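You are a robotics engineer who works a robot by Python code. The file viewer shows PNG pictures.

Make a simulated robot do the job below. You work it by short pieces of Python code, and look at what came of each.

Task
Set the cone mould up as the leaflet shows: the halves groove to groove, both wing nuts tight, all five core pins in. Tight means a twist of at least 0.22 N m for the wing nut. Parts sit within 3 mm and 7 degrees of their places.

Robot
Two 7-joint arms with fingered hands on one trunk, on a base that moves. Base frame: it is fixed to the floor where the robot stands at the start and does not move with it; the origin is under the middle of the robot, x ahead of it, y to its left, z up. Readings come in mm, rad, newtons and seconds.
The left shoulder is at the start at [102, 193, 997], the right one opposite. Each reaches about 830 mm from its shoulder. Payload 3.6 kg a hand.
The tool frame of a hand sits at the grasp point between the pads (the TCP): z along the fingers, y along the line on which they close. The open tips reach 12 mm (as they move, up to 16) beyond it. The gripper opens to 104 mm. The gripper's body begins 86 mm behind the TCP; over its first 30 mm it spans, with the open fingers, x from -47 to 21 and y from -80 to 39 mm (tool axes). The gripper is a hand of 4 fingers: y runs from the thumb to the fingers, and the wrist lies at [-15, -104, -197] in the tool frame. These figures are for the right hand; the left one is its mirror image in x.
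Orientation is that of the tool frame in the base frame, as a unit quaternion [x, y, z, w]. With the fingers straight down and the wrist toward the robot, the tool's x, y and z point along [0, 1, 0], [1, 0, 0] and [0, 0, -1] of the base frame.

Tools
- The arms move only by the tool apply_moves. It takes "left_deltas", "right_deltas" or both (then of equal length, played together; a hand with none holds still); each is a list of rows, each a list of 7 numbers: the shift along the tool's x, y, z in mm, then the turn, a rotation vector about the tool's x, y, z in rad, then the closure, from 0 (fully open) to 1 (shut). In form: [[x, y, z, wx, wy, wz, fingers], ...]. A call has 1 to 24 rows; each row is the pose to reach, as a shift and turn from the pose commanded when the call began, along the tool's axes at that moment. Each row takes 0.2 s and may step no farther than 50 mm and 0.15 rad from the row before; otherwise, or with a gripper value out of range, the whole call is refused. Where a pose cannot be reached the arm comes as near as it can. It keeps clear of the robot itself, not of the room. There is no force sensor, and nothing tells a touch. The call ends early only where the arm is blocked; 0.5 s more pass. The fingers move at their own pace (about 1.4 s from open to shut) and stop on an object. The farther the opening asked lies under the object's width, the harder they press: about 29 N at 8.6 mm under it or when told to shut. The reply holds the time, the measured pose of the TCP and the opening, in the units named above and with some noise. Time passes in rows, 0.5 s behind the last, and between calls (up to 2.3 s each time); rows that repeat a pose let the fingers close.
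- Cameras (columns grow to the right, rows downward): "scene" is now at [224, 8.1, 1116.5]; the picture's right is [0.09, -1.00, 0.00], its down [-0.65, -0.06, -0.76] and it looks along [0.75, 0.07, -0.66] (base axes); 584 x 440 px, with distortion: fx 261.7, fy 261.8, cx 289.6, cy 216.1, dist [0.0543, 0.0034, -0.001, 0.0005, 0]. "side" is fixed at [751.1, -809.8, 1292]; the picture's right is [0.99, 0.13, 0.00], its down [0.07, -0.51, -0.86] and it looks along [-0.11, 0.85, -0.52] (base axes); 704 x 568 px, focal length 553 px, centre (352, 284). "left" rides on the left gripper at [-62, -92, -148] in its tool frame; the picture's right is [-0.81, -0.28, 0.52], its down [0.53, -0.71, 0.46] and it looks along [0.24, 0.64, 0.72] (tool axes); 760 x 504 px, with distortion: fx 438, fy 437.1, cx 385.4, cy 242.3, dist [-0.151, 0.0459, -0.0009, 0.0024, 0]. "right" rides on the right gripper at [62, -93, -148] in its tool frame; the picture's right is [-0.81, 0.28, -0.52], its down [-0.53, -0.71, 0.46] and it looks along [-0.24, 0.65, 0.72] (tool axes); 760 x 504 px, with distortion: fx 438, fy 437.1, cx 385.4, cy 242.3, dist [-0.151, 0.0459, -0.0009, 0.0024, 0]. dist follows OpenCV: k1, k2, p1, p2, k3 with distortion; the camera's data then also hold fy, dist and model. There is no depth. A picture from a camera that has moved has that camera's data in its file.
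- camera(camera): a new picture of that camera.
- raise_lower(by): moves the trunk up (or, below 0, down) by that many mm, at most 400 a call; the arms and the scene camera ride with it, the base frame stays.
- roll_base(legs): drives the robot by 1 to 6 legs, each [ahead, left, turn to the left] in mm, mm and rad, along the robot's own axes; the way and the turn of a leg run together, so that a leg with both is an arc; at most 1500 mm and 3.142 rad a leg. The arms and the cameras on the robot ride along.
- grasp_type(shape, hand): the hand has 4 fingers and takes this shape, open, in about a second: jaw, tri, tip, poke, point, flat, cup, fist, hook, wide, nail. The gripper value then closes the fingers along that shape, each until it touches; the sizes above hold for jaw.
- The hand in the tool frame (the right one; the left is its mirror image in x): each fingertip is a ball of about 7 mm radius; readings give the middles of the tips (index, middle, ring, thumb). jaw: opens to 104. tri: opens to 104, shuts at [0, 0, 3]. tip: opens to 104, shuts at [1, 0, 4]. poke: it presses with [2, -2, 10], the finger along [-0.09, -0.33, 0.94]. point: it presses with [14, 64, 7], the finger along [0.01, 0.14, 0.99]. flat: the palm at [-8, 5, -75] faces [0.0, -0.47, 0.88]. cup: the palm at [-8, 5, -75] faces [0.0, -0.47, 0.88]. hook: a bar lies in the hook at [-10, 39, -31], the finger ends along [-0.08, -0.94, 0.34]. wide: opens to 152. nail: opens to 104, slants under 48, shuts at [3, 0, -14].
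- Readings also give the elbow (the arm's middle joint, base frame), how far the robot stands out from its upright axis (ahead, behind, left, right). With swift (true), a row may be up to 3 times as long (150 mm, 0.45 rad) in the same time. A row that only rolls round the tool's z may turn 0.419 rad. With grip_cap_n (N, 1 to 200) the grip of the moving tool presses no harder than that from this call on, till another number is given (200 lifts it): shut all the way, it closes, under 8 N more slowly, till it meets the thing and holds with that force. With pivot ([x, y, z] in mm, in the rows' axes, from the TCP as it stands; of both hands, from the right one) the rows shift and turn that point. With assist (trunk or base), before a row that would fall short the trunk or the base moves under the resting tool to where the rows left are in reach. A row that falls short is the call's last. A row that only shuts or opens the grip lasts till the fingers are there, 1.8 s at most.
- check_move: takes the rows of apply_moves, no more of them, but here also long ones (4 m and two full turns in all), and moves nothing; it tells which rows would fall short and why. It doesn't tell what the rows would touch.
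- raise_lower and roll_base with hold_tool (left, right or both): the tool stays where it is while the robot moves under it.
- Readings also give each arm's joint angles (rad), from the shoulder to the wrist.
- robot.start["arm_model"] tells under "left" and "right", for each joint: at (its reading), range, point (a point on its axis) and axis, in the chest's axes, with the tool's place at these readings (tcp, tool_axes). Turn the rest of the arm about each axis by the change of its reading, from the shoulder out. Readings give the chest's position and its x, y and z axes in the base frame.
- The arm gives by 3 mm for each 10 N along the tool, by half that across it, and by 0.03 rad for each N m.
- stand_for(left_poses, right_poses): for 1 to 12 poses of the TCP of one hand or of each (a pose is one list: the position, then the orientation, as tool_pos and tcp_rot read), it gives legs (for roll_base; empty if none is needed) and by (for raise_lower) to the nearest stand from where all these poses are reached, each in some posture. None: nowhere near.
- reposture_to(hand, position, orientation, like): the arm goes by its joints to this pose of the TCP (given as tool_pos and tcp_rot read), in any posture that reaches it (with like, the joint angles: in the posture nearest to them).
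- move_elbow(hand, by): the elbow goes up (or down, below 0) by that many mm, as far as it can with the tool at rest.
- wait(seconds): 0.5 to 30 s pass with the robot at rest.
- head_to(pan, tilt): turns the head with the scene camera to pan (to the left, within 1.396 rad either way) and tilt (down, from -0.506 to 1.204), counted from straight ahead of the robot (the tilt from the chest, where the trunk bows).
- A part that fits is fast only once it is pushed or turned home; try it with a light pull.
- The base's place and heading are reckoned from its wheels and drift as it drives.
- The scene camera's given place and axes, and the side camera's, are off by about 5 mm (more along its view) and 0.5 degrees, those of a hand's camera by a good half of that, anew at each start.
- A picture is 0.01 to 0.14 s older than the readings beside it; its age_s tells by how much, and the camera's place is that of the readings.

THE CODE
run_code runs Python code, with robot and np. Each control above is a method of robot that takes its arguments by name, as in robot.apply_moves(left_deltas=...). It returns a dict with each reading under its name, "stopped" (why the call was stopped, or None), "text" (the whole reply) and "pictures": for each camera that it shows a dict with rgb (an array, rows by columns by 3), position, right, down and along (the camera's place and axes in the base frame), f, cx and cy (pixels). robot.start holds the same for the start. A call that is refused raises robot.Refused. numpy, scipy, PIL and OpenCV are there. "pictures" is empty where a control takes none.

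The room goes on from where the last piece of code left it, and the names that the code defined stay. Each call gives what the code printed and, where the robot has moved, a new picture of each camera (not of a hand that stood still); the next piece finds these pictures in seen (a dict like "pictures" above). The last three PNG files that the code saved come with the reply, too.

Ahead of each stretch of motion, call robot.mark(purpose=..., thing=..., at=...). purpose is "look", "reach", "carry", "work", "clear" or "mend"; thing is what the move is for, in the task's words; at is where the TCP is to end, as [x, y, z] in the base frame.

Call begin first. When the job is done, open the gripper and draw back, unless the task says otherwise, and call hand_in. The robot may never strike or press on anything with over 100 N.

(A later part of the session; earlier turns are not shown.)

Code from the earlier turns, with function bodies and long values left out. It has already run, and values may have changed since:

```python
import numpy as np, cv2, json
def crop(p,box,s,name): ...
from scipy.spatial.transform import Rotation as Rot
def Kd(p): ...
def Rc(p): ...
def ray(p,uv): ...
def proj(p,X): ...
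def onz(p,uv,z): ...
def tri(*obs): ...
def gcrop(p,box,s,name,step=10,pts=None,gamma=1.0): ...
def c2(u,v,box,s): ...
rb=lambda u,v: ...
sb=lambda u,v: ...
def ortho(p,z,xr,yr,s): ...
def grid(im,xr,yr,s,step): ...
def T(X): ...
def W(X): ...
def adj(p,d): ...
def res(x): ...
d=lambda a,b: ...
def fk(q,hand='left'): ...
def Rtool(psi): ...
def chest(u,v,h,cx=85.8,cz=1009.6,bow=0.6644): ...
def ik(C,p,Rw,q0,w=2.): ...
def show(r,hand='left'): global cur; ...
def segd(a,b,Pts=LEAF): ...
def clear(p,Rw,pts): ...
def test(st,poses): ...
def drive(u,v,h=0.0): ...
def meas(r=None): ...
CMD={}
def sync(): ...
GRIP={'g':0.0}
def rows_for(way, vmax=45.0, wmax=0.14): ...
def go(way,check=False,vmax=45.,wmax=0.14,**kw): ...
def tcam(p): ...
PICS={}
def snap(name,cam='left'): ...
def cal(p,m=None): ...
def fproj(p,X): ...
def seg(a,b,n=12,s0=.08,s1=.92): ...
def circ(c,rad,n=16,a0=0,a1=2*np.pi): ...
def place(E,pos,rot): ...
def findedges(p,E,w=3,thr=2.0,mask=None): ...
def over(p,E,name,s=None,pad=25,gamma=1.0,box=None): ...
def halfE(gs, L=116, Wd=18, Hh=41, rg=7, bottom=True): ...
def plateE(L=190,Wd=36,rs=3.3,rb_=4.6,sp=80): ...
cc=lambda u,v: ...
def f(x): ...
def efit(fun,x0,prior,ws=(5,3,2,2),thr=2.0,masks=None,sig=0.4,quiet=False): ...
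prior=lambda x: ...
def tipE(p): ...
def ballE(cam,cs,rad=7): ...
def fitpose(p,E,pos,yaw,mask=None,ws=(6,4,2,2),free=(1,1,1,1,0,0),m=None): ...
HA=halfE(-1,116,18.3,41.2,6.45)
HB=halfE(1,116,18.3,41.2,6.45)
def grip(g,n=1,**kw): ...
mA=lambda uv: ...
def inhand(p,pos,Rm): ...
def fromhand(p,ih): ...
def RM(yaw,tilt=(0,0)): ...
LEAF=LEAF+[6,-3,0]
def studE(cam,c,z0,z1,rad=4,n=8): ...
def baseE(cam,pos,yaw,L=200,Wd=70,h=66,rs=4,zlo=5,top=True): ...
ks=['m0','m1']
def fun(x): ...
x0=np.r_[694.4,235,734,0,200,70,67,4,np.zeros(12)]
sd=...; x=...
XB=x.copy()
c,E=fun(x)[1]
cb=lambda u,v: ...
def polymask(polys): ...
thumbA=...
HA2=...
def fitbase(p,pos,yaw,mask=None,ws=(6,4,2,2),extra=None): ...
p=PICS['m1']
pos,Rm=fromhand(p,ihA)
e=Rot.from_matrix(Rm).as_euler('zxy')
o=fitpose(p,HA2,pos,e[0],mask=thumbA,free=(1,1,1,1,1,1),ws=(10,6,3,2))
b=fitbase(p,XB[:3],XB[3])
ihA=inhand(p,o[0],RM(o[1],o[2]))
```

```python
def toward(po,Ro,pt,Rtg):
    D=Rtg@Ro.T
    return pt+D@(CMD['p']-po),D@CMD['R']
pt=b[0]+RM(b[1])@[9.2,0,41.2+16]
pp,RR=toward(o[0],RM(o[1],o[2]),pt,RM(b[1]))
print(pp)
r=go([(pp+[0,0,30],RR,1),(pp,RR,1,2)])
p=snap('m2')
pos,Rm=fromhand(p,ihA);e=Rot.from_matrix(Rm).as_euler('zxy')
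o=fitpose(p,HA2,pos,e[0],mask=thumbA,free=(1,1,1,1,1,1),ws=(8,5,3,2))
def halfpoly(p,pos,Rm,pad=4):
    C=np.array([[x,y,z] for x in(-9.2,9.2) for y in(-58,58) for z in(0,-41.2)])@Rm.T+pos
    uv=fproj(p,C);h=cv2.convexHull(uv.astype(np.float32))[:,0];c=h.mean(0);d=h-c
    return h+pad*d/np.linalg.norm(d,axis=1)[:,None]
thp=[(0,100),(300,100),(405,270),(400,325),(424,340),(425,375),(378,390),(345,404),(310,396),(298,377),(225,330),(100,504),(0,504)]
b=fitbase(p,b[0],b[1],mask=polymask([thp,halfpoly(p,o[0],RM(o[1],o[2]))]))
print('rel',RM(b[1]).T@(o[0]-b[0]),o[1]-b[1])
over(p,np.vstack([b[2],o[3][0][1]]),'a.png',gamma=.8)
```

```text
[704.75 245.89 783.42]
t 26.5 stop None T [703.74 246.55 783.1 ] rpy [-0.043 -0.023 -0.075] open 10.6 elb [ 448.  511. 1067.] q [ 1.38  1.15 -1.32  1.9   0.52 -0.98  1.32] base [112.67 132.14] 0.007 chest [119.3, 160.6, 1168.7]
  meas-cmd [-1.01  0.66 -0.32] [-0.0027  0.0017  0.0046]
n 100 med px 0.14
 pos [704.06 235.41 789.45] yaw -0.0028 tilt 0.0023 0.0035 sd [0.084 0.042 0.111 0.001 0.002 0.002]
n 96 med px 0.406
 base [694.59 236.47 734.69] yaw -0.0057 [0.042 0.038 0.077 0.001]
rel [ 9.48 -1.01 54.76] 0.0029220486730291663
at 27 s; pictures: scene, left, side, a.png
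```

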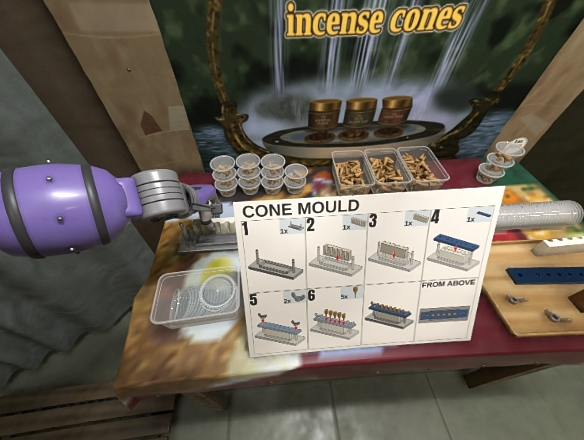

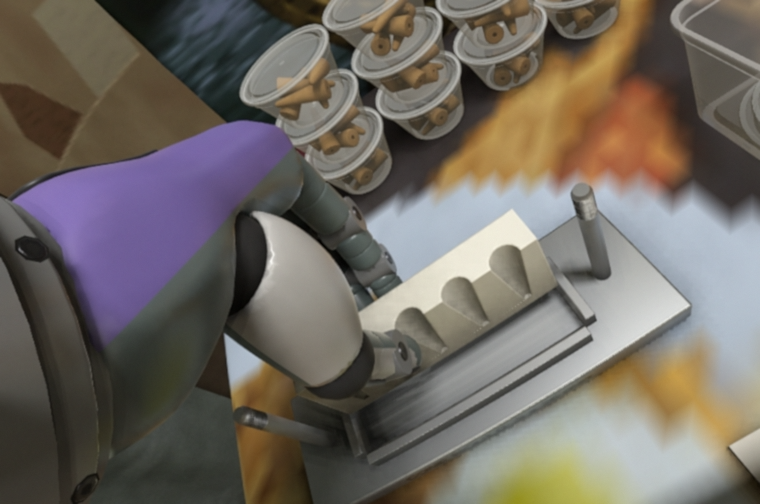

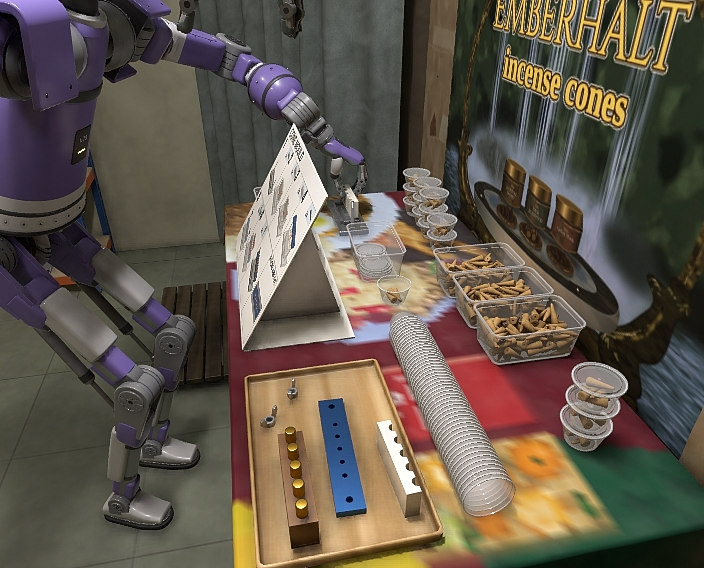

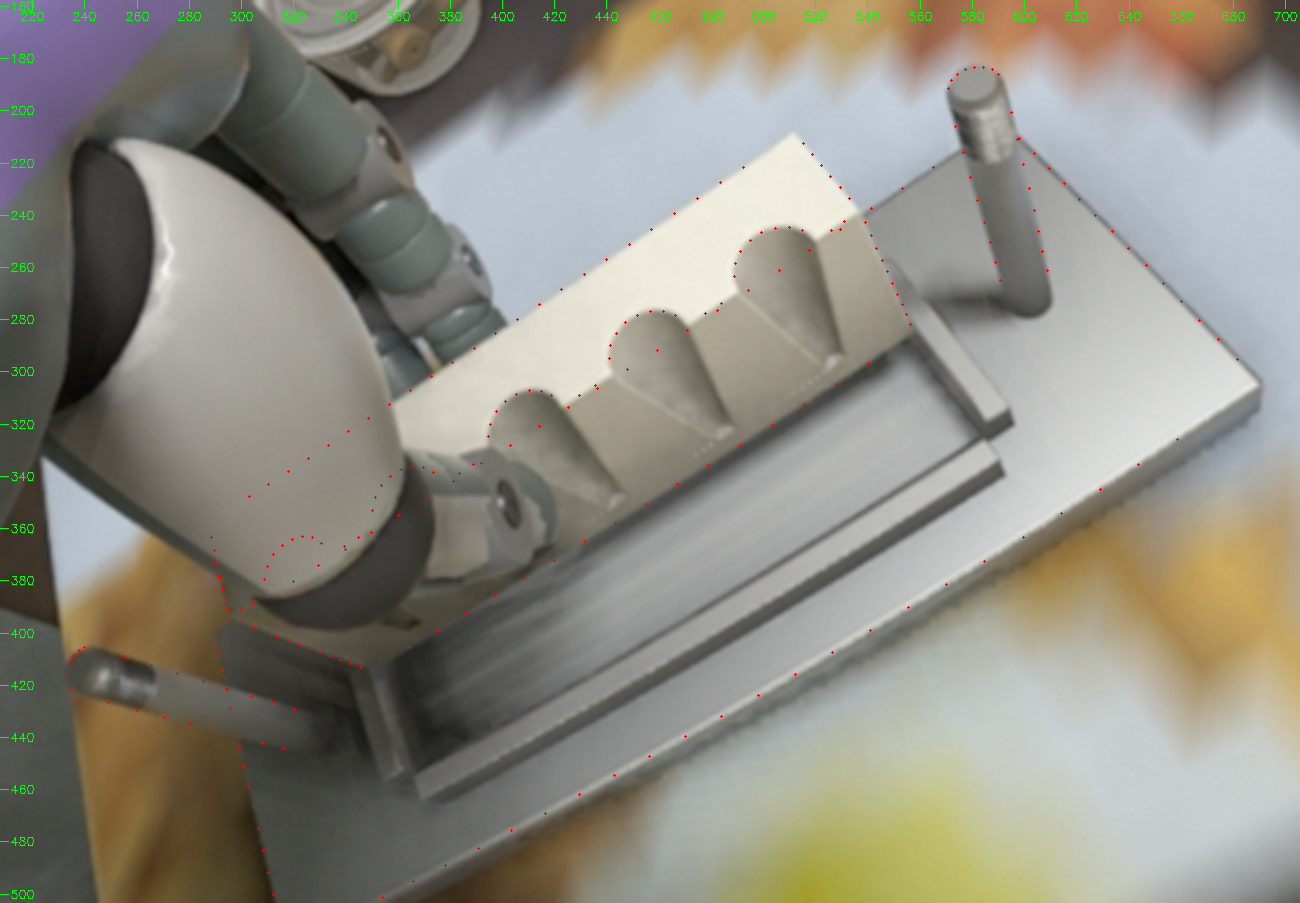

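```python
ihA=inhand(p,o[0],RM(o[1],o[2]))
pp,RR=toward(o[0],RM(o[1],o[2]),b[0]+RM(b[1])@[9.2,0,41.2],RM(b[1]))
r=go([(pp+[-.3,0,9],RR,1,1),(pp+[0,0,3],RR,1,1),(pp+[0.5,0,-1],RR,1,2)])
def lookA(name,H=None,mask=thumbA):
    global o,b,p
    p=snap(name)
    pos,Rm=fromhand(p,ihA);e=Rot.from_matrix(Rm).as_euler('zxy')
    o=fitpose(p,HA2,pos,e[0],mask=mask,free=(1,1,1,1,1,1),ws=(8,5,3,2))
    b=fitbase(p,b[0],b[1],mask=polymask([thp,halfpoly(p,o[0],RM(o[1],o[2]))]))
    print('rel',RM(b[1]).T@(o[0]-b[0]),o[1]-b[1])
    over(p,np.vstack([b[2],o[3][0][1]]),'a.png',gamma=.8)
lookA('m3')
```

```text
t 27.6 stop None T [704.07 246.86 770.2 ] rpy [-0.041 -0.029 -0.083] open 10.6 elb [ 446.  506. 1062.] q [ 1.35  1.14 -1.33  1.87  0.48 -0.95  1.34] base [112.54 132.08] 0.007 chest [118.7, 160.3, 1168.8]
  meas-cmd [-0.97 -0.02  1.36] [ 0.0012 -0.0011 -0.0007]
n 92 med px 0.115
 pos [703.78 235.34 777.17] yaw -0.0011 tilt 0.0061 0.0027 sd [0.086 0.042 0.116 0.001 0.002 0.002]
n 96 med px 0.539
 base [694.12 235.06 735.58] yaw -0.0032 [0.04  0.039 0.079 0.001]
rel [ 9.66  0.31 41.59] 0.0021532944833357595
at 28 s; pictures: scene, left, side, a.png
```

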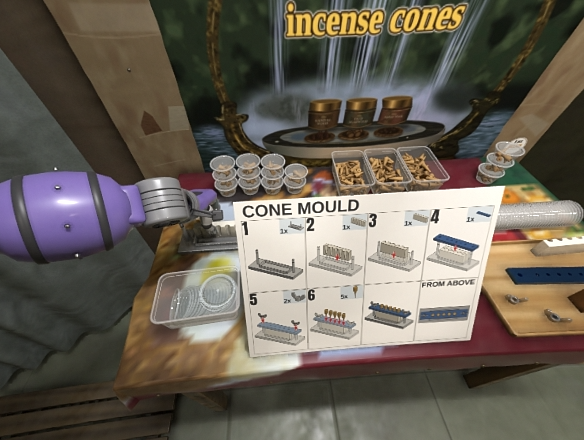

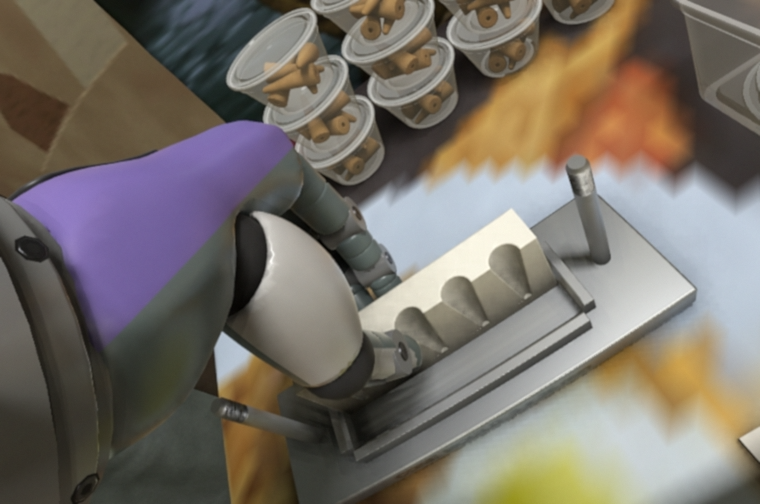

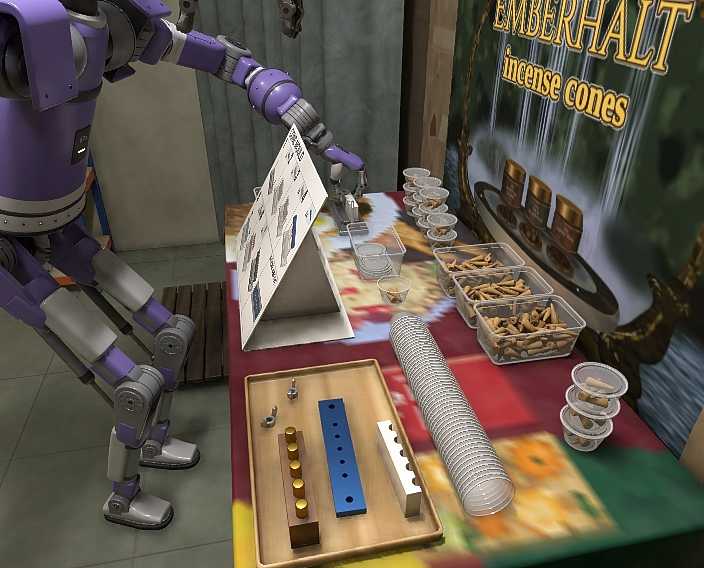

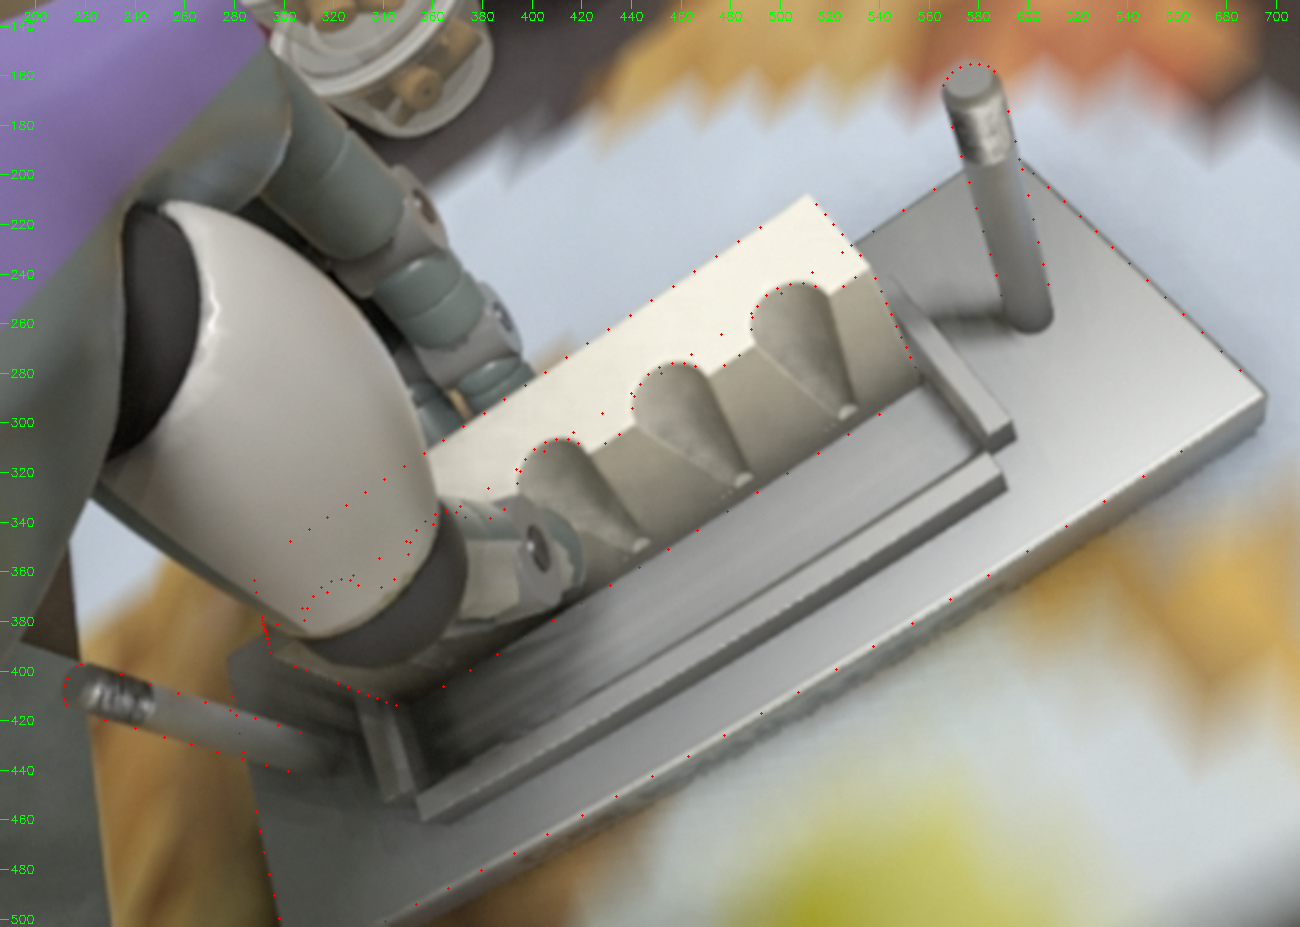

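```python
robot.mark(purpose='clear',thing='first mould half',at=list(W((690,230,1060))))
r=grip(0.62)
r=go([(CMD['p']+[0,3,40],CMD['R'],.62,2),((706,258,880),Rtool(-0.06),.6)])
p=snap('m4')
thO=polymask([[(0,100),(300,100),(405,260),(375,350),(440,360),(440,425),(345,425),(225,330),(100,504),(0,504)]])
o=fitpose(p,HA2,b[0]+RM(b[1])@[9.4,0,41.2],b[1],mask=thO,free=(1,1,1,1,1,1),ws=(8,5,3,2))
b=fitbase(p,b[0],b[1],mask=polymask([halfpoly(p,o[0],RM(o[1],o[2]))]))
print('rel',RM(b[1]).T@(o[0]-b[0]),o[1]-b[1])
over(p,np.vstack([b[2],o[3][0][1]]),'a.png',gamma=.8)
```

```text
t 29.1 stop None T [703.25 247.57 770.1 ] rpy [-0.042 -0.027 -0.083] open 38.6 elb [ 447.  505. 1060.] q [ 1.35  1.14 -1.33  1.87  0.48 -0.95  1.34] base [112.64 132.05] 0.007 chest [119.2, 160.5, 1168.7]
  meas-cmd [-1.78  0.69  1.26] [ 0.0001  0.0006 -0.0008]
t 30.4 stop None T [706.44 258.22 879.8 ] rpy [-0.005 -0.004 -0.062] open 40.6 elb [ 447.  522. 1106.] q [ 1.58  1.25 -1.27  2.03  0.77 -1.19  1.18] base [112.64 132.05] 0.007 chest [118.7, 161.2, 1167.6]
  meas-cmd [ 0.44  0.22 -0.2 ] [-0.005  -0.0033 -0.0022]
n 110 med px 0.08
 pos [704.53 235.72 776.19] yaw -0.0066 tilt -0.0048 -0.0032 sd [0.124 0.054 0.319 0.002 0.005 0.002]
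n 100 med px 0.362
 base [694.95 235.6  733.86] yaw -0.0056 [0.052 0.042 0.142 0.001]
rel [ 9.58  0.18 42.34] -0.0009563889417529229
at 30 s; pictures: scene, left, side, a.png
```

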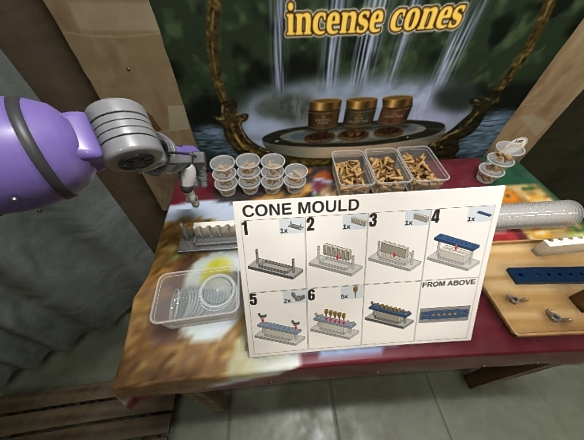

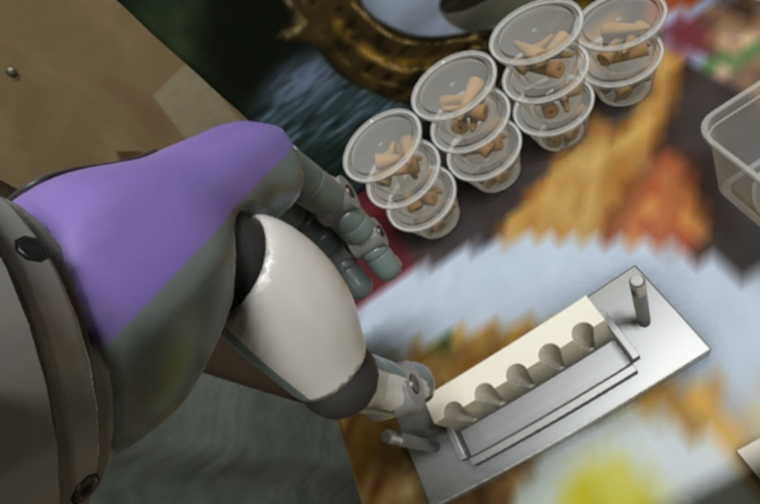

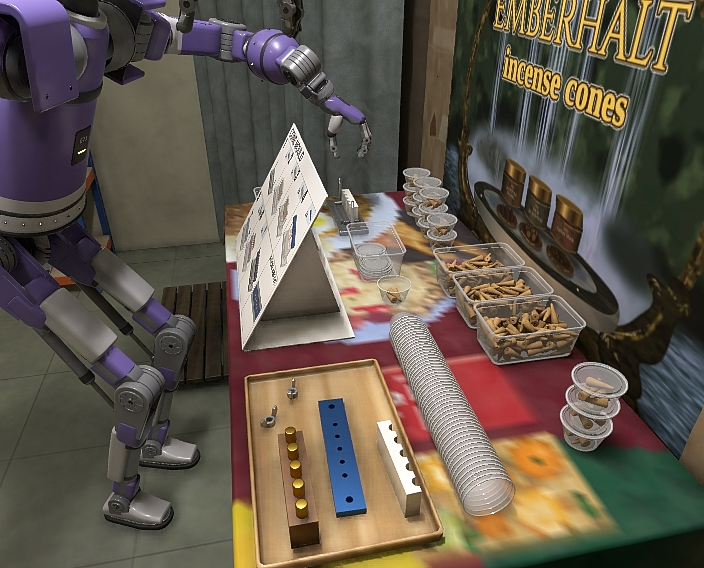

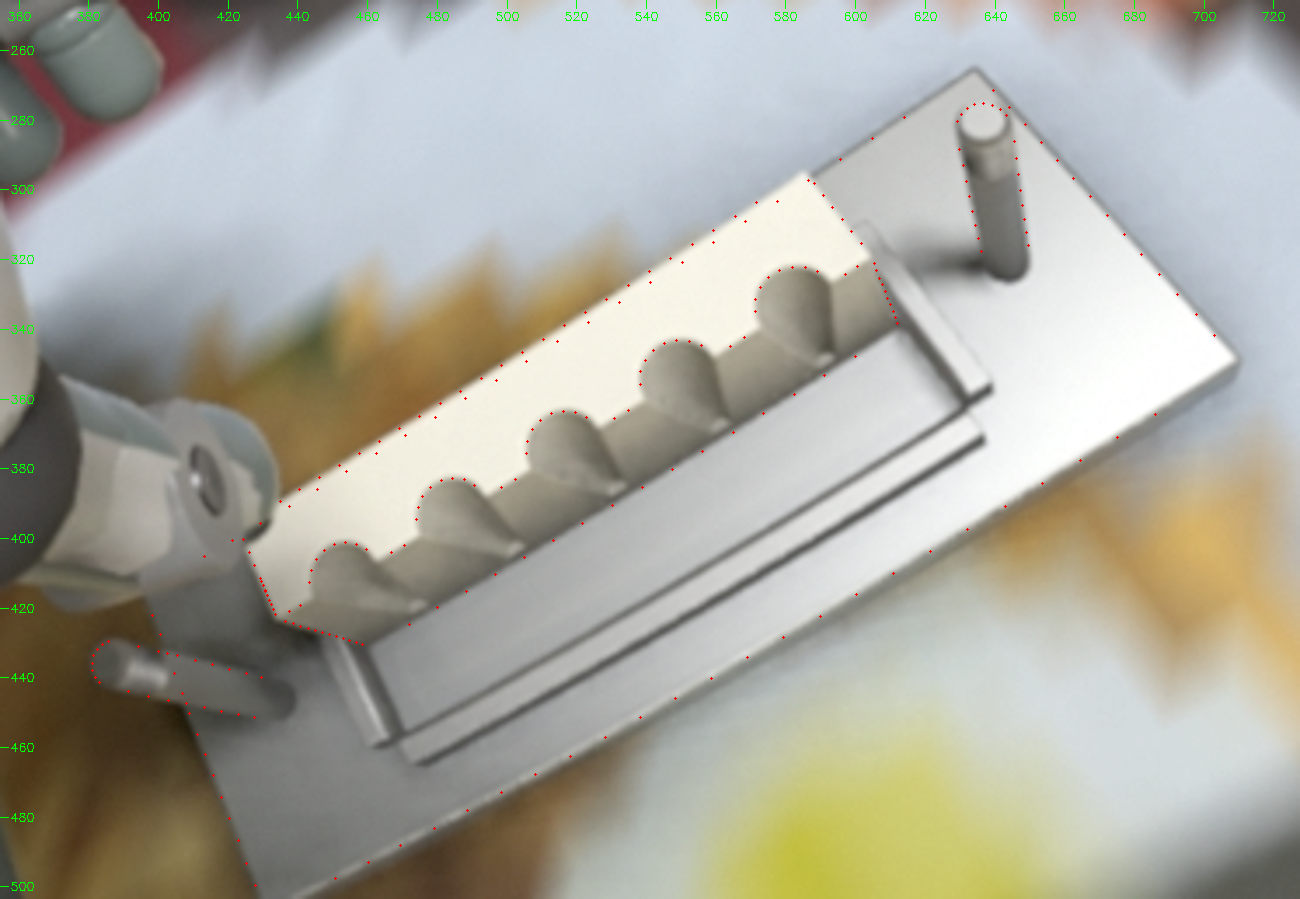

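```python
BASE=dict(pos=b[0].copy(),yaw=b[1])
robot.mark(purpose='reach',thing='second mould half',at=list(W((592,-563,766))))
r=go([((704,250,960),Rtool(-0.04),.3),((695,215,1045),Rtool(0.0),0)])
r=drive(0,-440)
r=robot.grasp_type(shape='tri',hand='left');show(r);GRIP['g']=0;sync();print(r['left_fingertips'])
p=snap('u0')
```

```text
t 31.8 stop None T [ 693.87  217.38 1044.9 ] rpy [-0.001  0.002 -0.005] open 96.7 elb [ 489.  482. 1147.] q [ 1.91  1.09 -1.08  2.06  1.04 -1.67  1.15] base [112.64 132.05] 0.007 chest [120.3, 161.1, 1170.4]
  meas-cmd [-1.13  2.38 -0.1 ] [-0.0012  0.0016 -0.005 ]
t 37.4 stop None T [ 584.04 -348.56 1045.1 ] rpy [-0.005  0.004 -0.001] open 97.4 elb [ 378.  -80. 1143.] q [ 1.91  1.09 -1.08  2.06  1.04 -1.68  1.15] base [   2.1 -438.3] 0.006 chest [202.2, -410.5, 1169.0]
t 38.8 stop None T [ 584.86 -350.75 1044.7 ] rpy [-0.002  0.003 -0.001] open 96.7 elb [ 378.  -80. 1143.] q [ 1.91  1.09 -1.08  2.06  1.04 -1.68  1.15] base [   2.04 -438.49] 0.006 chest [201.9, -411.6, 1168.2]
[[-9.2, 58.2, 2.8], [9.6, 59.4, 4.3], [24.6, -6.5, -50.1], [-0.3, -59.1, 2.3]]
at 39 s; pictures: scene, right, left, side
```

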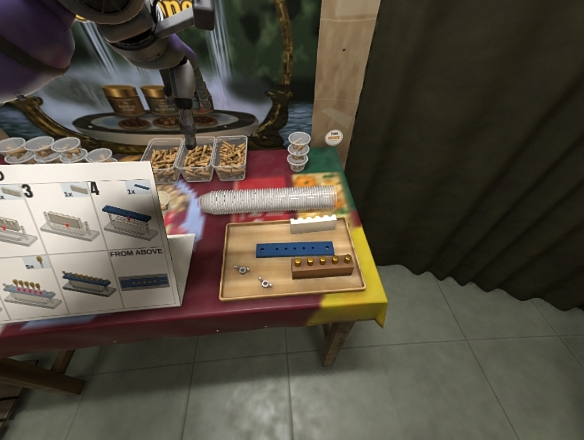

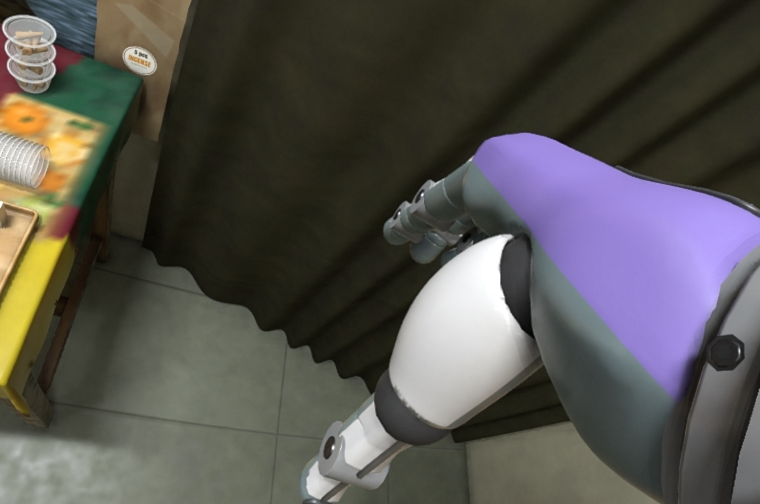

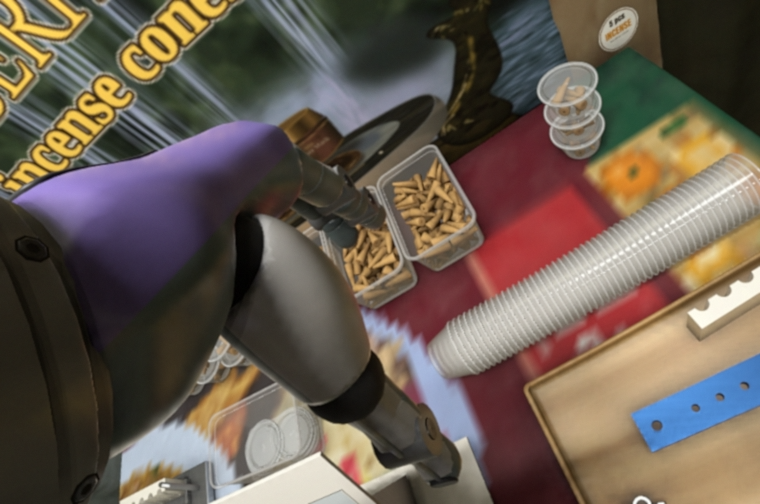

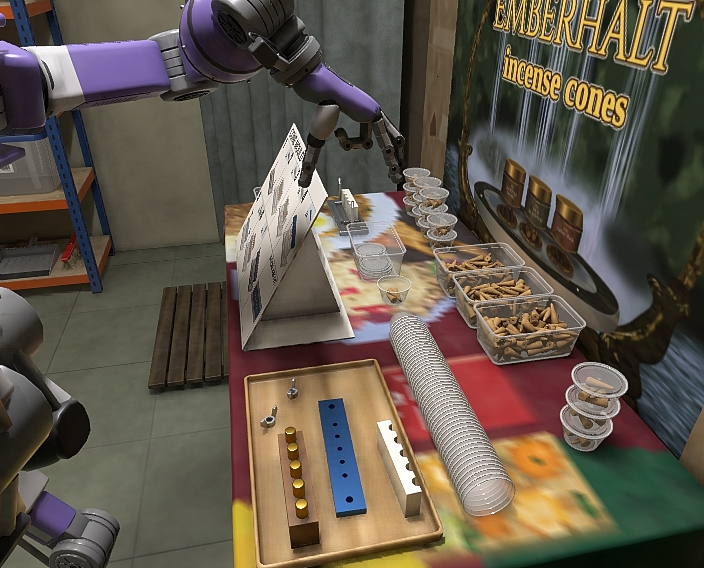

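```python
r=go([((588,-500,930),Rtool(0.03),.3),((591,-560,825),Rtool(0.04),.62)])
p=snap('u1');print(p['tips'])
gcrop(p,(380,200,760,504),3.5,'b.png',step=20)
thO=polymask([[(0,100),(300,100),(405,260),(375,350),(440,355),(440,425),(345,425),(225,330),(100,504),(0,504)]])
def coarse(p,E,pos,yaw,mask=None,rng=15,dyaw=(0,),step=1.0):
    g=p['rgb'].astype(np.float32);g=cv2.GaussianBlur(g,(0,0),1.2)
    gx=cv2.Sobel(g,cv2.CV_32F,1,0)/8;gy=cv2.Sobel(g,cv2.CV_32F,0,1)/8
    best=(-1,)
    for dy_ in dyaw:
        E0=place(E,np.array(pos,float),yaw+dy_)
        uv0=fproj(p,E0[:,:3]);t=fproj(p,E0[:,:3]+.1*E0[:,3:])-uv0;t/=np.linalg.norm(t,axis=1)[:,None]+1e-9;n=np.c_[-t[:,1],t[:,0]]
        for du in np.arange(-rng,rng+.1,step):
            for dv in np.arange(-rng,rng+.1,step):
                uv=fproj(p,E0[:,:3]+[du,dv,0]);ok=(uv[:,0]>1)&(uv[:,0]<g.shape[1]-2)&(uv[:,1]>1)&(uv[:,1]<g.shape[0]-2)
                if mask is not None: ok&=mask(uv)
                i,j=uv[ok,1].round().astype(int),uv[ok,0].round().astype(int)
                sc=np.minimum(np.linalg.norm(gx[i,j]*n[ok,:1]+gy[i,j]*n[ok,1:],axis=1),15).sum()
                if sc>best[0]:best=(sc,du,dv,dy_)
    print('coarse',best)
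    return np.array(pos,float)+[best[1],best[2],0],yaw+best[3]
pos,yaw=coarse(p,HB,[594,-563.5,767],0.0417,thO,dyaw=(-.015,0,.015))
oB=fitpose(p,HB,pos,yaw,mask=thO);over(*oB[3][0],'a.png')
```

```text
t 41.0 stop None T [ 587.93 -558.8   826.5 ] rpy [ 0.002 -0.003  0.039] open 41.8 elb [ 423. -266. 1036.] q [ 1.63  0.43 -1.39  1.59  0.52 -1.52  1.51] base [   2.04 -438.49] 0.006 chest [201.9, -411.7, 1168.0]
  meas-cmd [-3.07  1.2   1.5 ] [ 0.0024 -0.0032 -0.0006]
[[-9.3, 26.4, 4.7], [8.3, 26.0, 3.2], [25.0, -7.0, -55.6], [0.2, -27.4, 2.6]]
coarse (np.float64(949.5322850034751), np.float64(6.0), np.float64(-1.0), -0.015)
n 70 med px 0.122
 pos [ 600.74 -564.32  765.85] yaw 0.0477 tilt -0.0000 0.0000 sd [0.167 0.069 0.335 0.001 0.    0.   ]
at 41 s; pictures: scene, left, side, b.png, a.png
```

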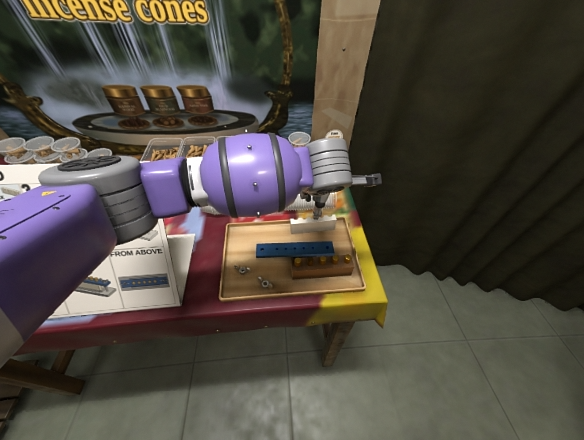

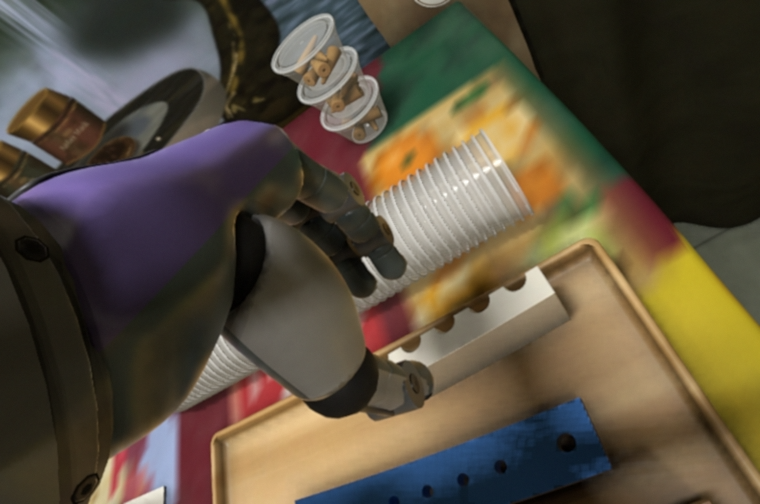

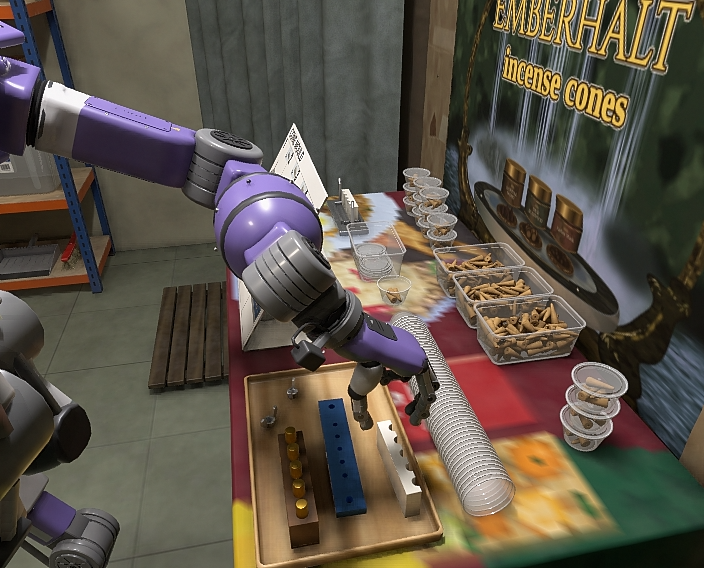

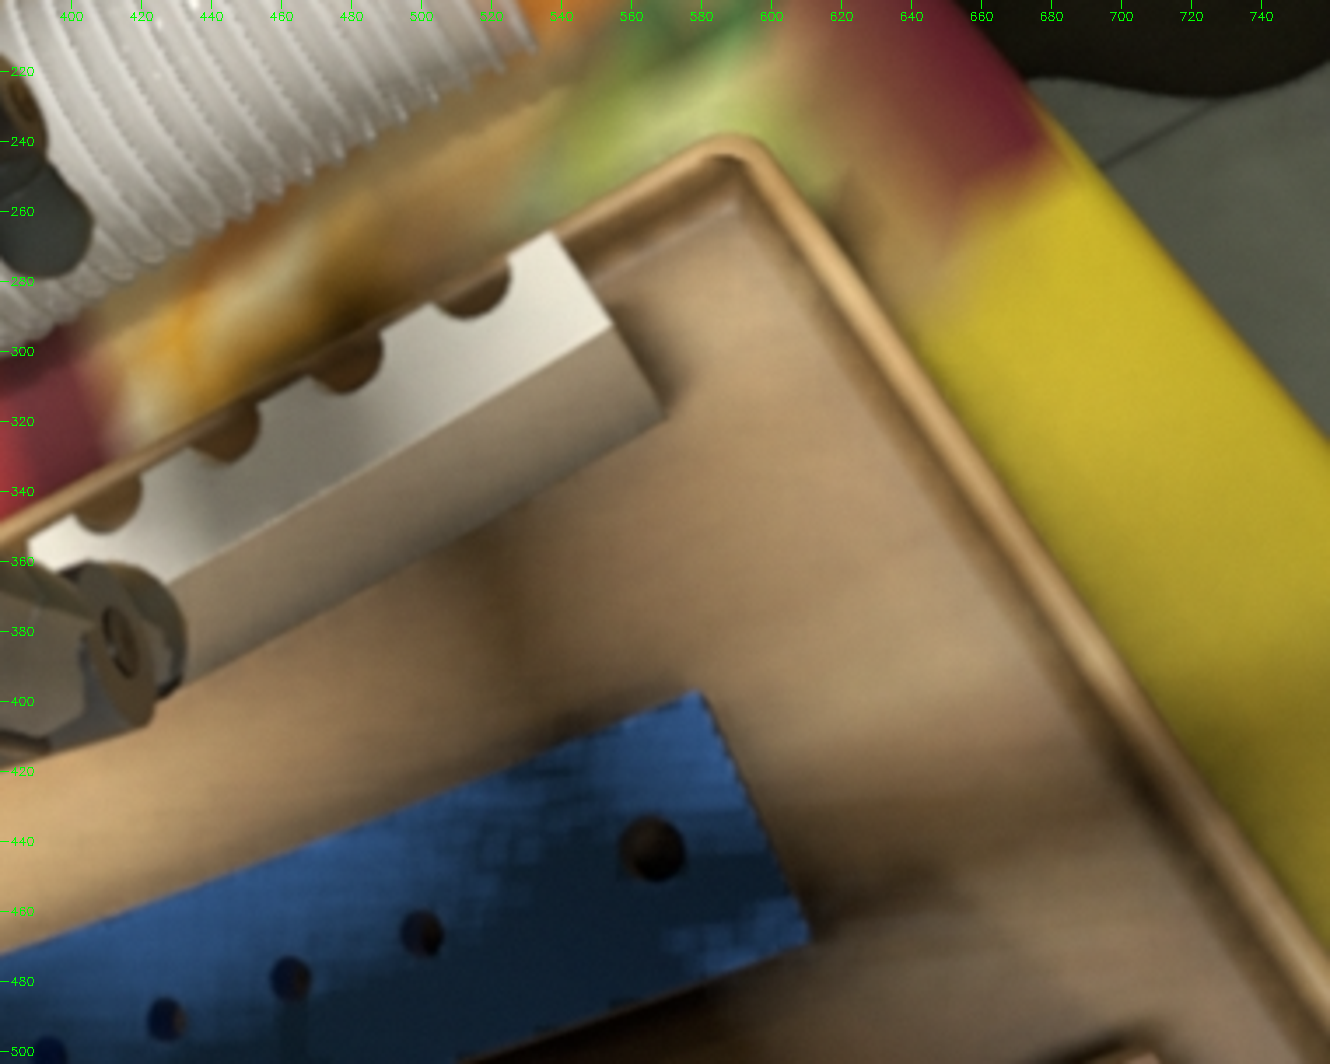

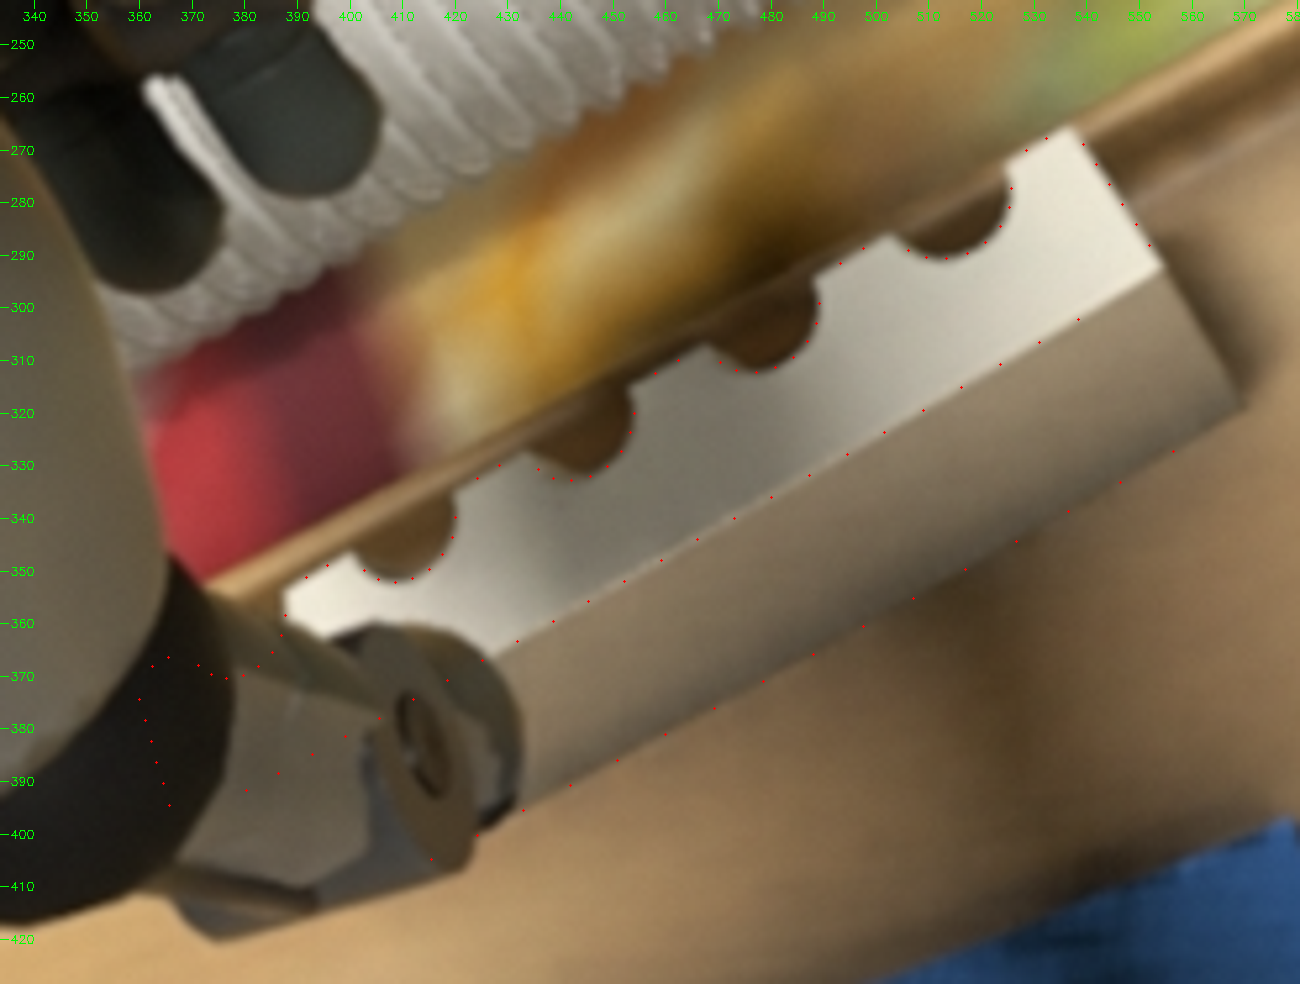

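```python
GPT=np.array([60.7,95.0,146.3])
def GP(p): return p['position']+p['R']@GPT
def aim(p,pt,Rtg):
    # command that puts the grasp point (as seen in picture p) on pt with orientation Rtg
    return CMD['p']+(np.array(pt)-GP(p)),Rtg@p['R'].T@CMD['R']
pp,RR=aim(p,oB[0]+[0,0,-1.0],Rtool(oB[1]));print(pp)
r=go([(pp+[0,0,22],RR,.66,1),(pp,RR,.66,2)])
p=snap('u2');print(p['tips'])
oB=fitpose(p,HB,oB[0],oB[1],mask=polymask([[(0,100),(300,100),(410,265),(400,290),(375,300),(375,340),(440,345),(440,425),(345,425),(225,330),(100,504),(0,504)]]))
print('half in grasp frame',p['R'].T@(oB[0]-GP(p)))
tips=GP(p)+np.array(p['tips'])@p['R'].T
over(p,np.vstack([oB[3][0][1],ballE(p,tips[[0,1,3]])]),'a.png',gamma=.7)
s_=snap('su2','side');gcrop(s_,(350,385,440,475),10,'b.png',gamma=.8)
```

```text
[ 600.34 -564.93  763.29]
t 42.2 stop None T [ 599.14 -562.5   764.7 ] rpy [-0.003 -0.002  0.048] open 33.9 elb [ 408. -281. 1014.] q [ 1.55  0.37 -1.44  1.41  0.45 -1.37  1.53] base [   2.04 -438.49] 0.006 chest [201.7, -410.6, 1170.5]
  meas-cmd [-1.2   2.43  1.41] [-0.0008 -0.0056 -0.0001]
[[-8.0, 24.2, 3.9], [7.9, 23.7, 3.3], [25.3, -6.4, -55.3], [-0.3, -24.8, 3.2]]
n 53 med px 0.194
 pos [ 600.21 -565.74  767.46] yaw 0.0430 tilt -0.0000 -0.0000 sd [0.156 0.061 0.215 0.002 0.    0.   ]
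half in grasp frame [ 0.19 -0.92 -0.85]
at 42 s; pictures: scene, left, side, a.png, b.png
```

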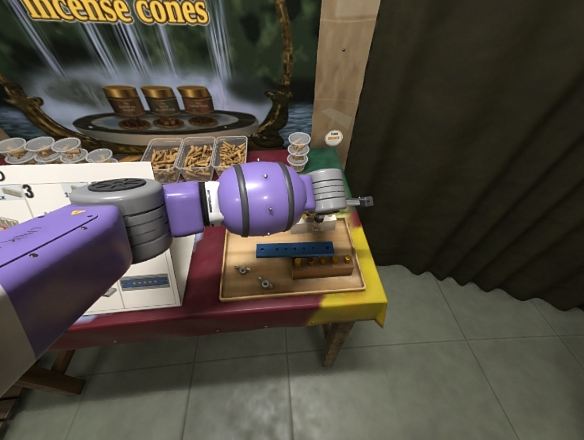

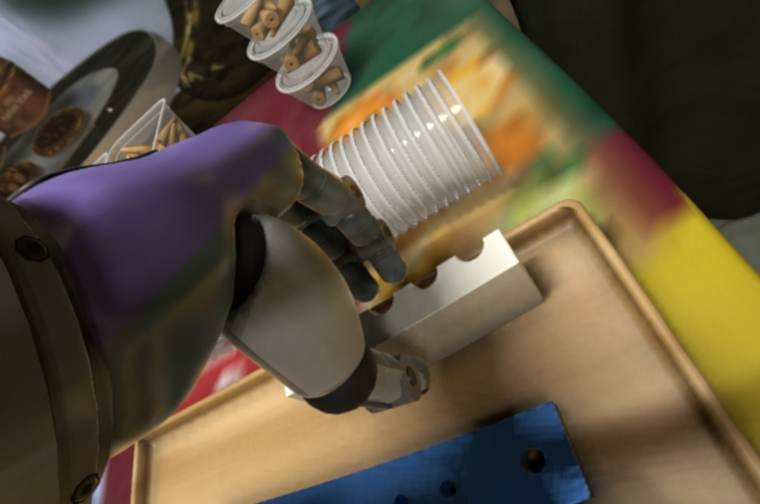

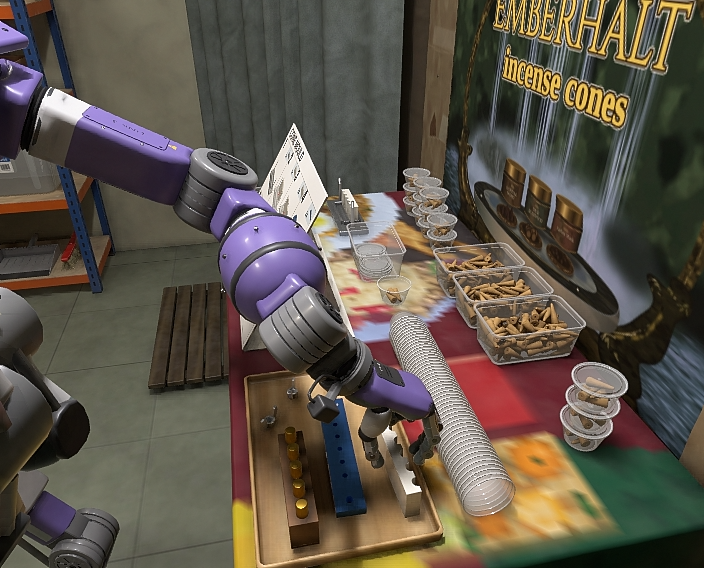

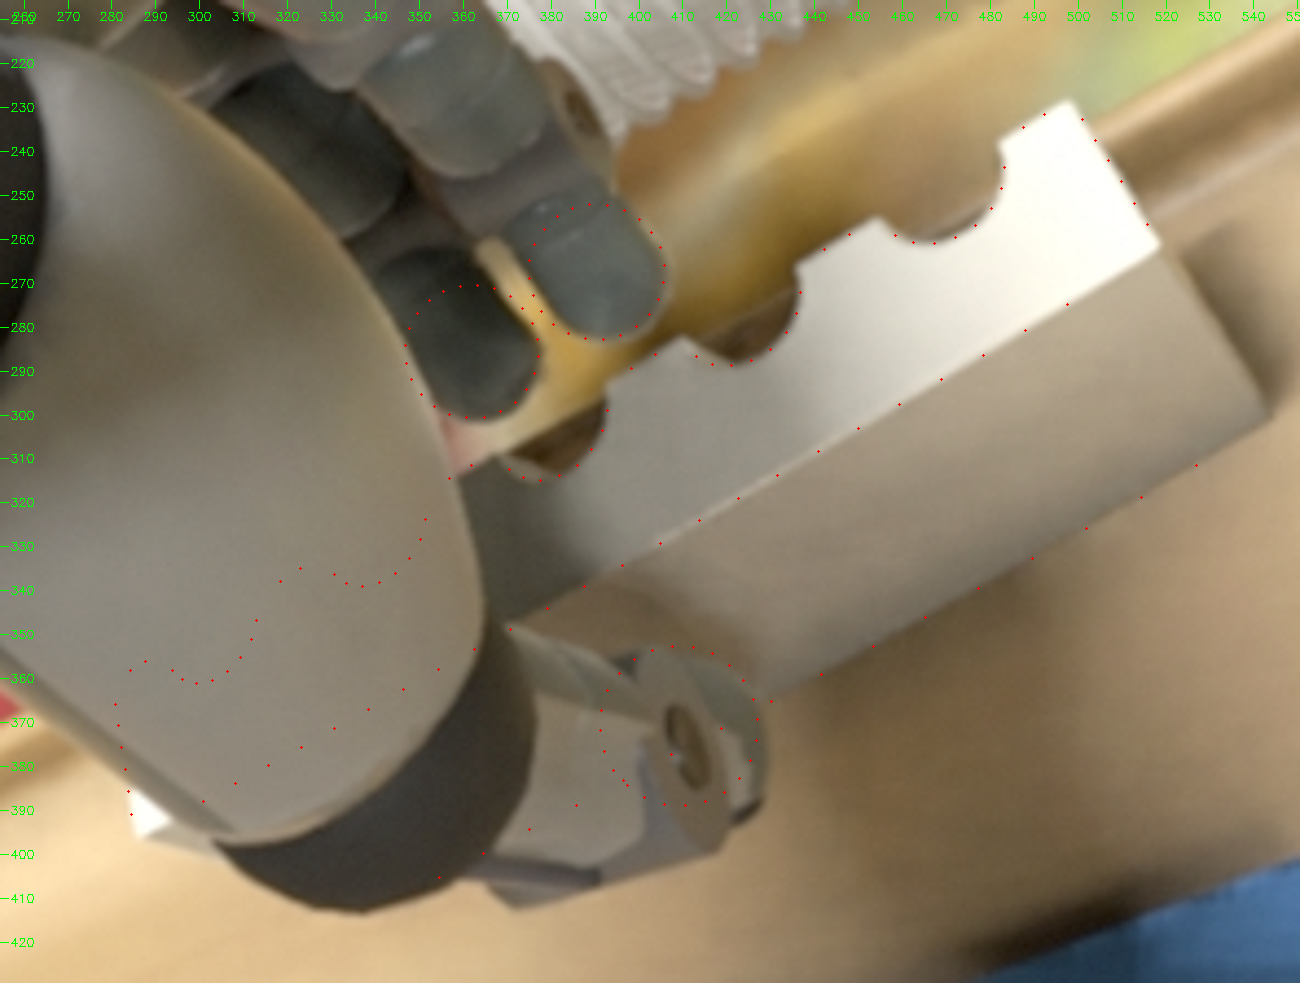

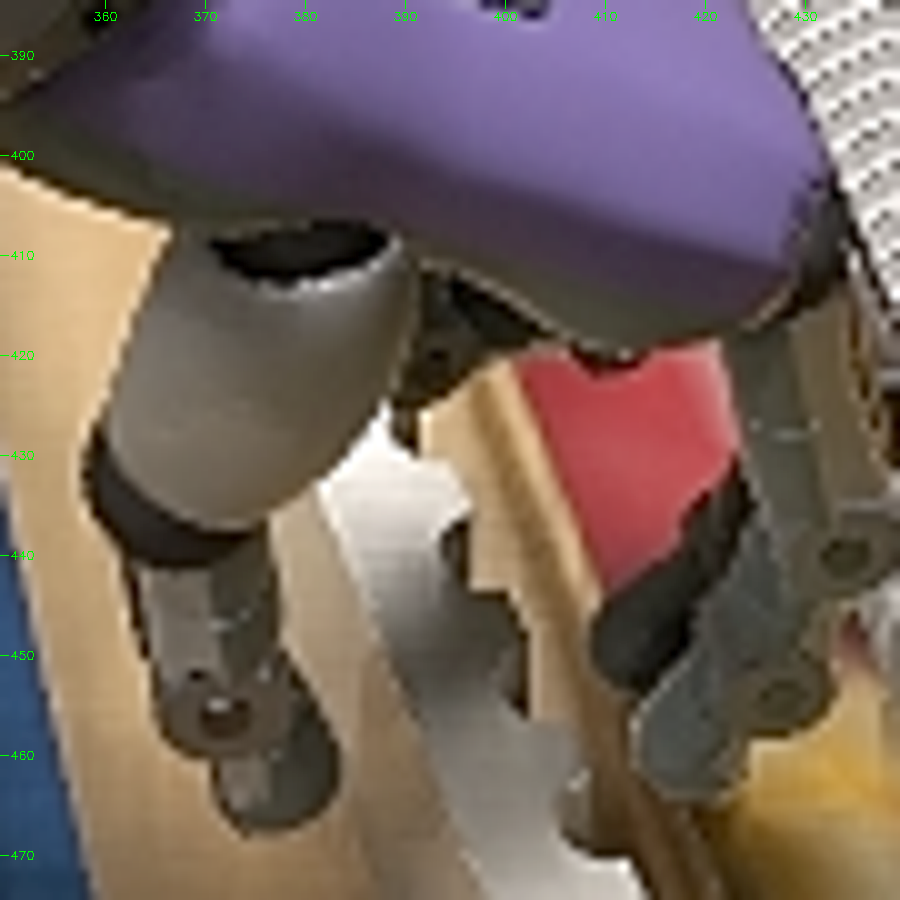

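```python
r=grip(1.0,grip_cap_n=25);print(r['left_fingertips'])
p=snap('u3')
HB2=np.vstack([HB,seg((-9.15,-58,0),(-9.15,-58,-41.6),10),seg((-9.15,58,0),(-9.15,58,-41.6),12),seg((-9.15,58,0),(9.15,58,0),8,.05,.4)])
thB=polymask([[(0,100),(300,100),(412,275),(400,302),(365,322),(400,322),(424,340),(425,375),(378,390),(345,404),(310,396),(298,377),(225,330),(0,504)]])
o=fitpose(p,HB2,oB[0],oB[1],mask=thB,free=(1,1,1,1,1,1),ws=(8,5,3,2));print('half in grasp frame',p['R'].T@(o[0]-GP(p)))
robot.mark(purpose='carry',thing='second mould half',at=list(W((685,236,787))))
ihB=inhand(p,o[0],RM(o[1],o[2]))
r=go([(CMD['p']+[0,0,8],CMD['R'],1,1),(CMD['p']+[0,0,25],CMD['R'],1,1)])
p=snap('u4');pos,Rm=fromhand(p,ihB)
o=fitpose(p,HB2,pos,o[1],mask=thB,free=(1,1,1,1,1,1),ws=(8,5,3,2));print('half in grasp frame',p['R'].T@(o[0]-GP(p)))
over(*o[3][0],'a.png',gamma=.8)
```

```text
t 43.5 stop None T [ 599.05 -562.47  764.7 ] rpy [-0.003 -0.002  0.048] open 12.6 elb [ 414. -278. 1013.] q [ 1.55  0.37 -1.44  1.41  0.45 -1.37  1.53] base [   2.04 -438.49] 0.006 chest [201.7, -410.6, 1170.5]
  meas-cmd [-1.3   2.47  1.41] [-0.0008 -0.0056 -0.0001]
[[-9.1, 12.5, 3.8], [9.5, 11.6, 3.7], [25.6, -6.5, -56.4], [-0.1, -16.0, 3.1]]
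n 88 med px 0.164
 pos [ 598.28 -566.03  767.81] yaw 0.0456 tilt -0.0075 0.0045 sd [0.122 0.045 0.168 0.002 0.003 0.002]
half in grasp frame [-0.05 -2.76 -1.1 ]
t 44.4 stop None T [ 598.33 -563.59  788.2 ] rpy [-0.002 -0.001  0.048] open 10.5 elb [ 418. -274. 1025.] q [ 1.59  0.39 -1.43  1.47  0.49 -1.42  1.53] base [   2.04 -438.49] 0.006 chest [201.8, -411.4, 1168.5]
  meas-cmd [-2.01  1.34 -0.09] [ 0.0008 -0.0044 -0.0001]
n 91 med px 0.243
 pos [ 598.06 -567.4   790.99] yaw 0.1298 tilt -0.0115 -0.0047 sd [0.108 0.045 0.143 0.002 0.002 0.002]
half in grasp frame [-0.57 -2.34 -0.79]
at 44 s; pictures: scene, left, side, a.png
```

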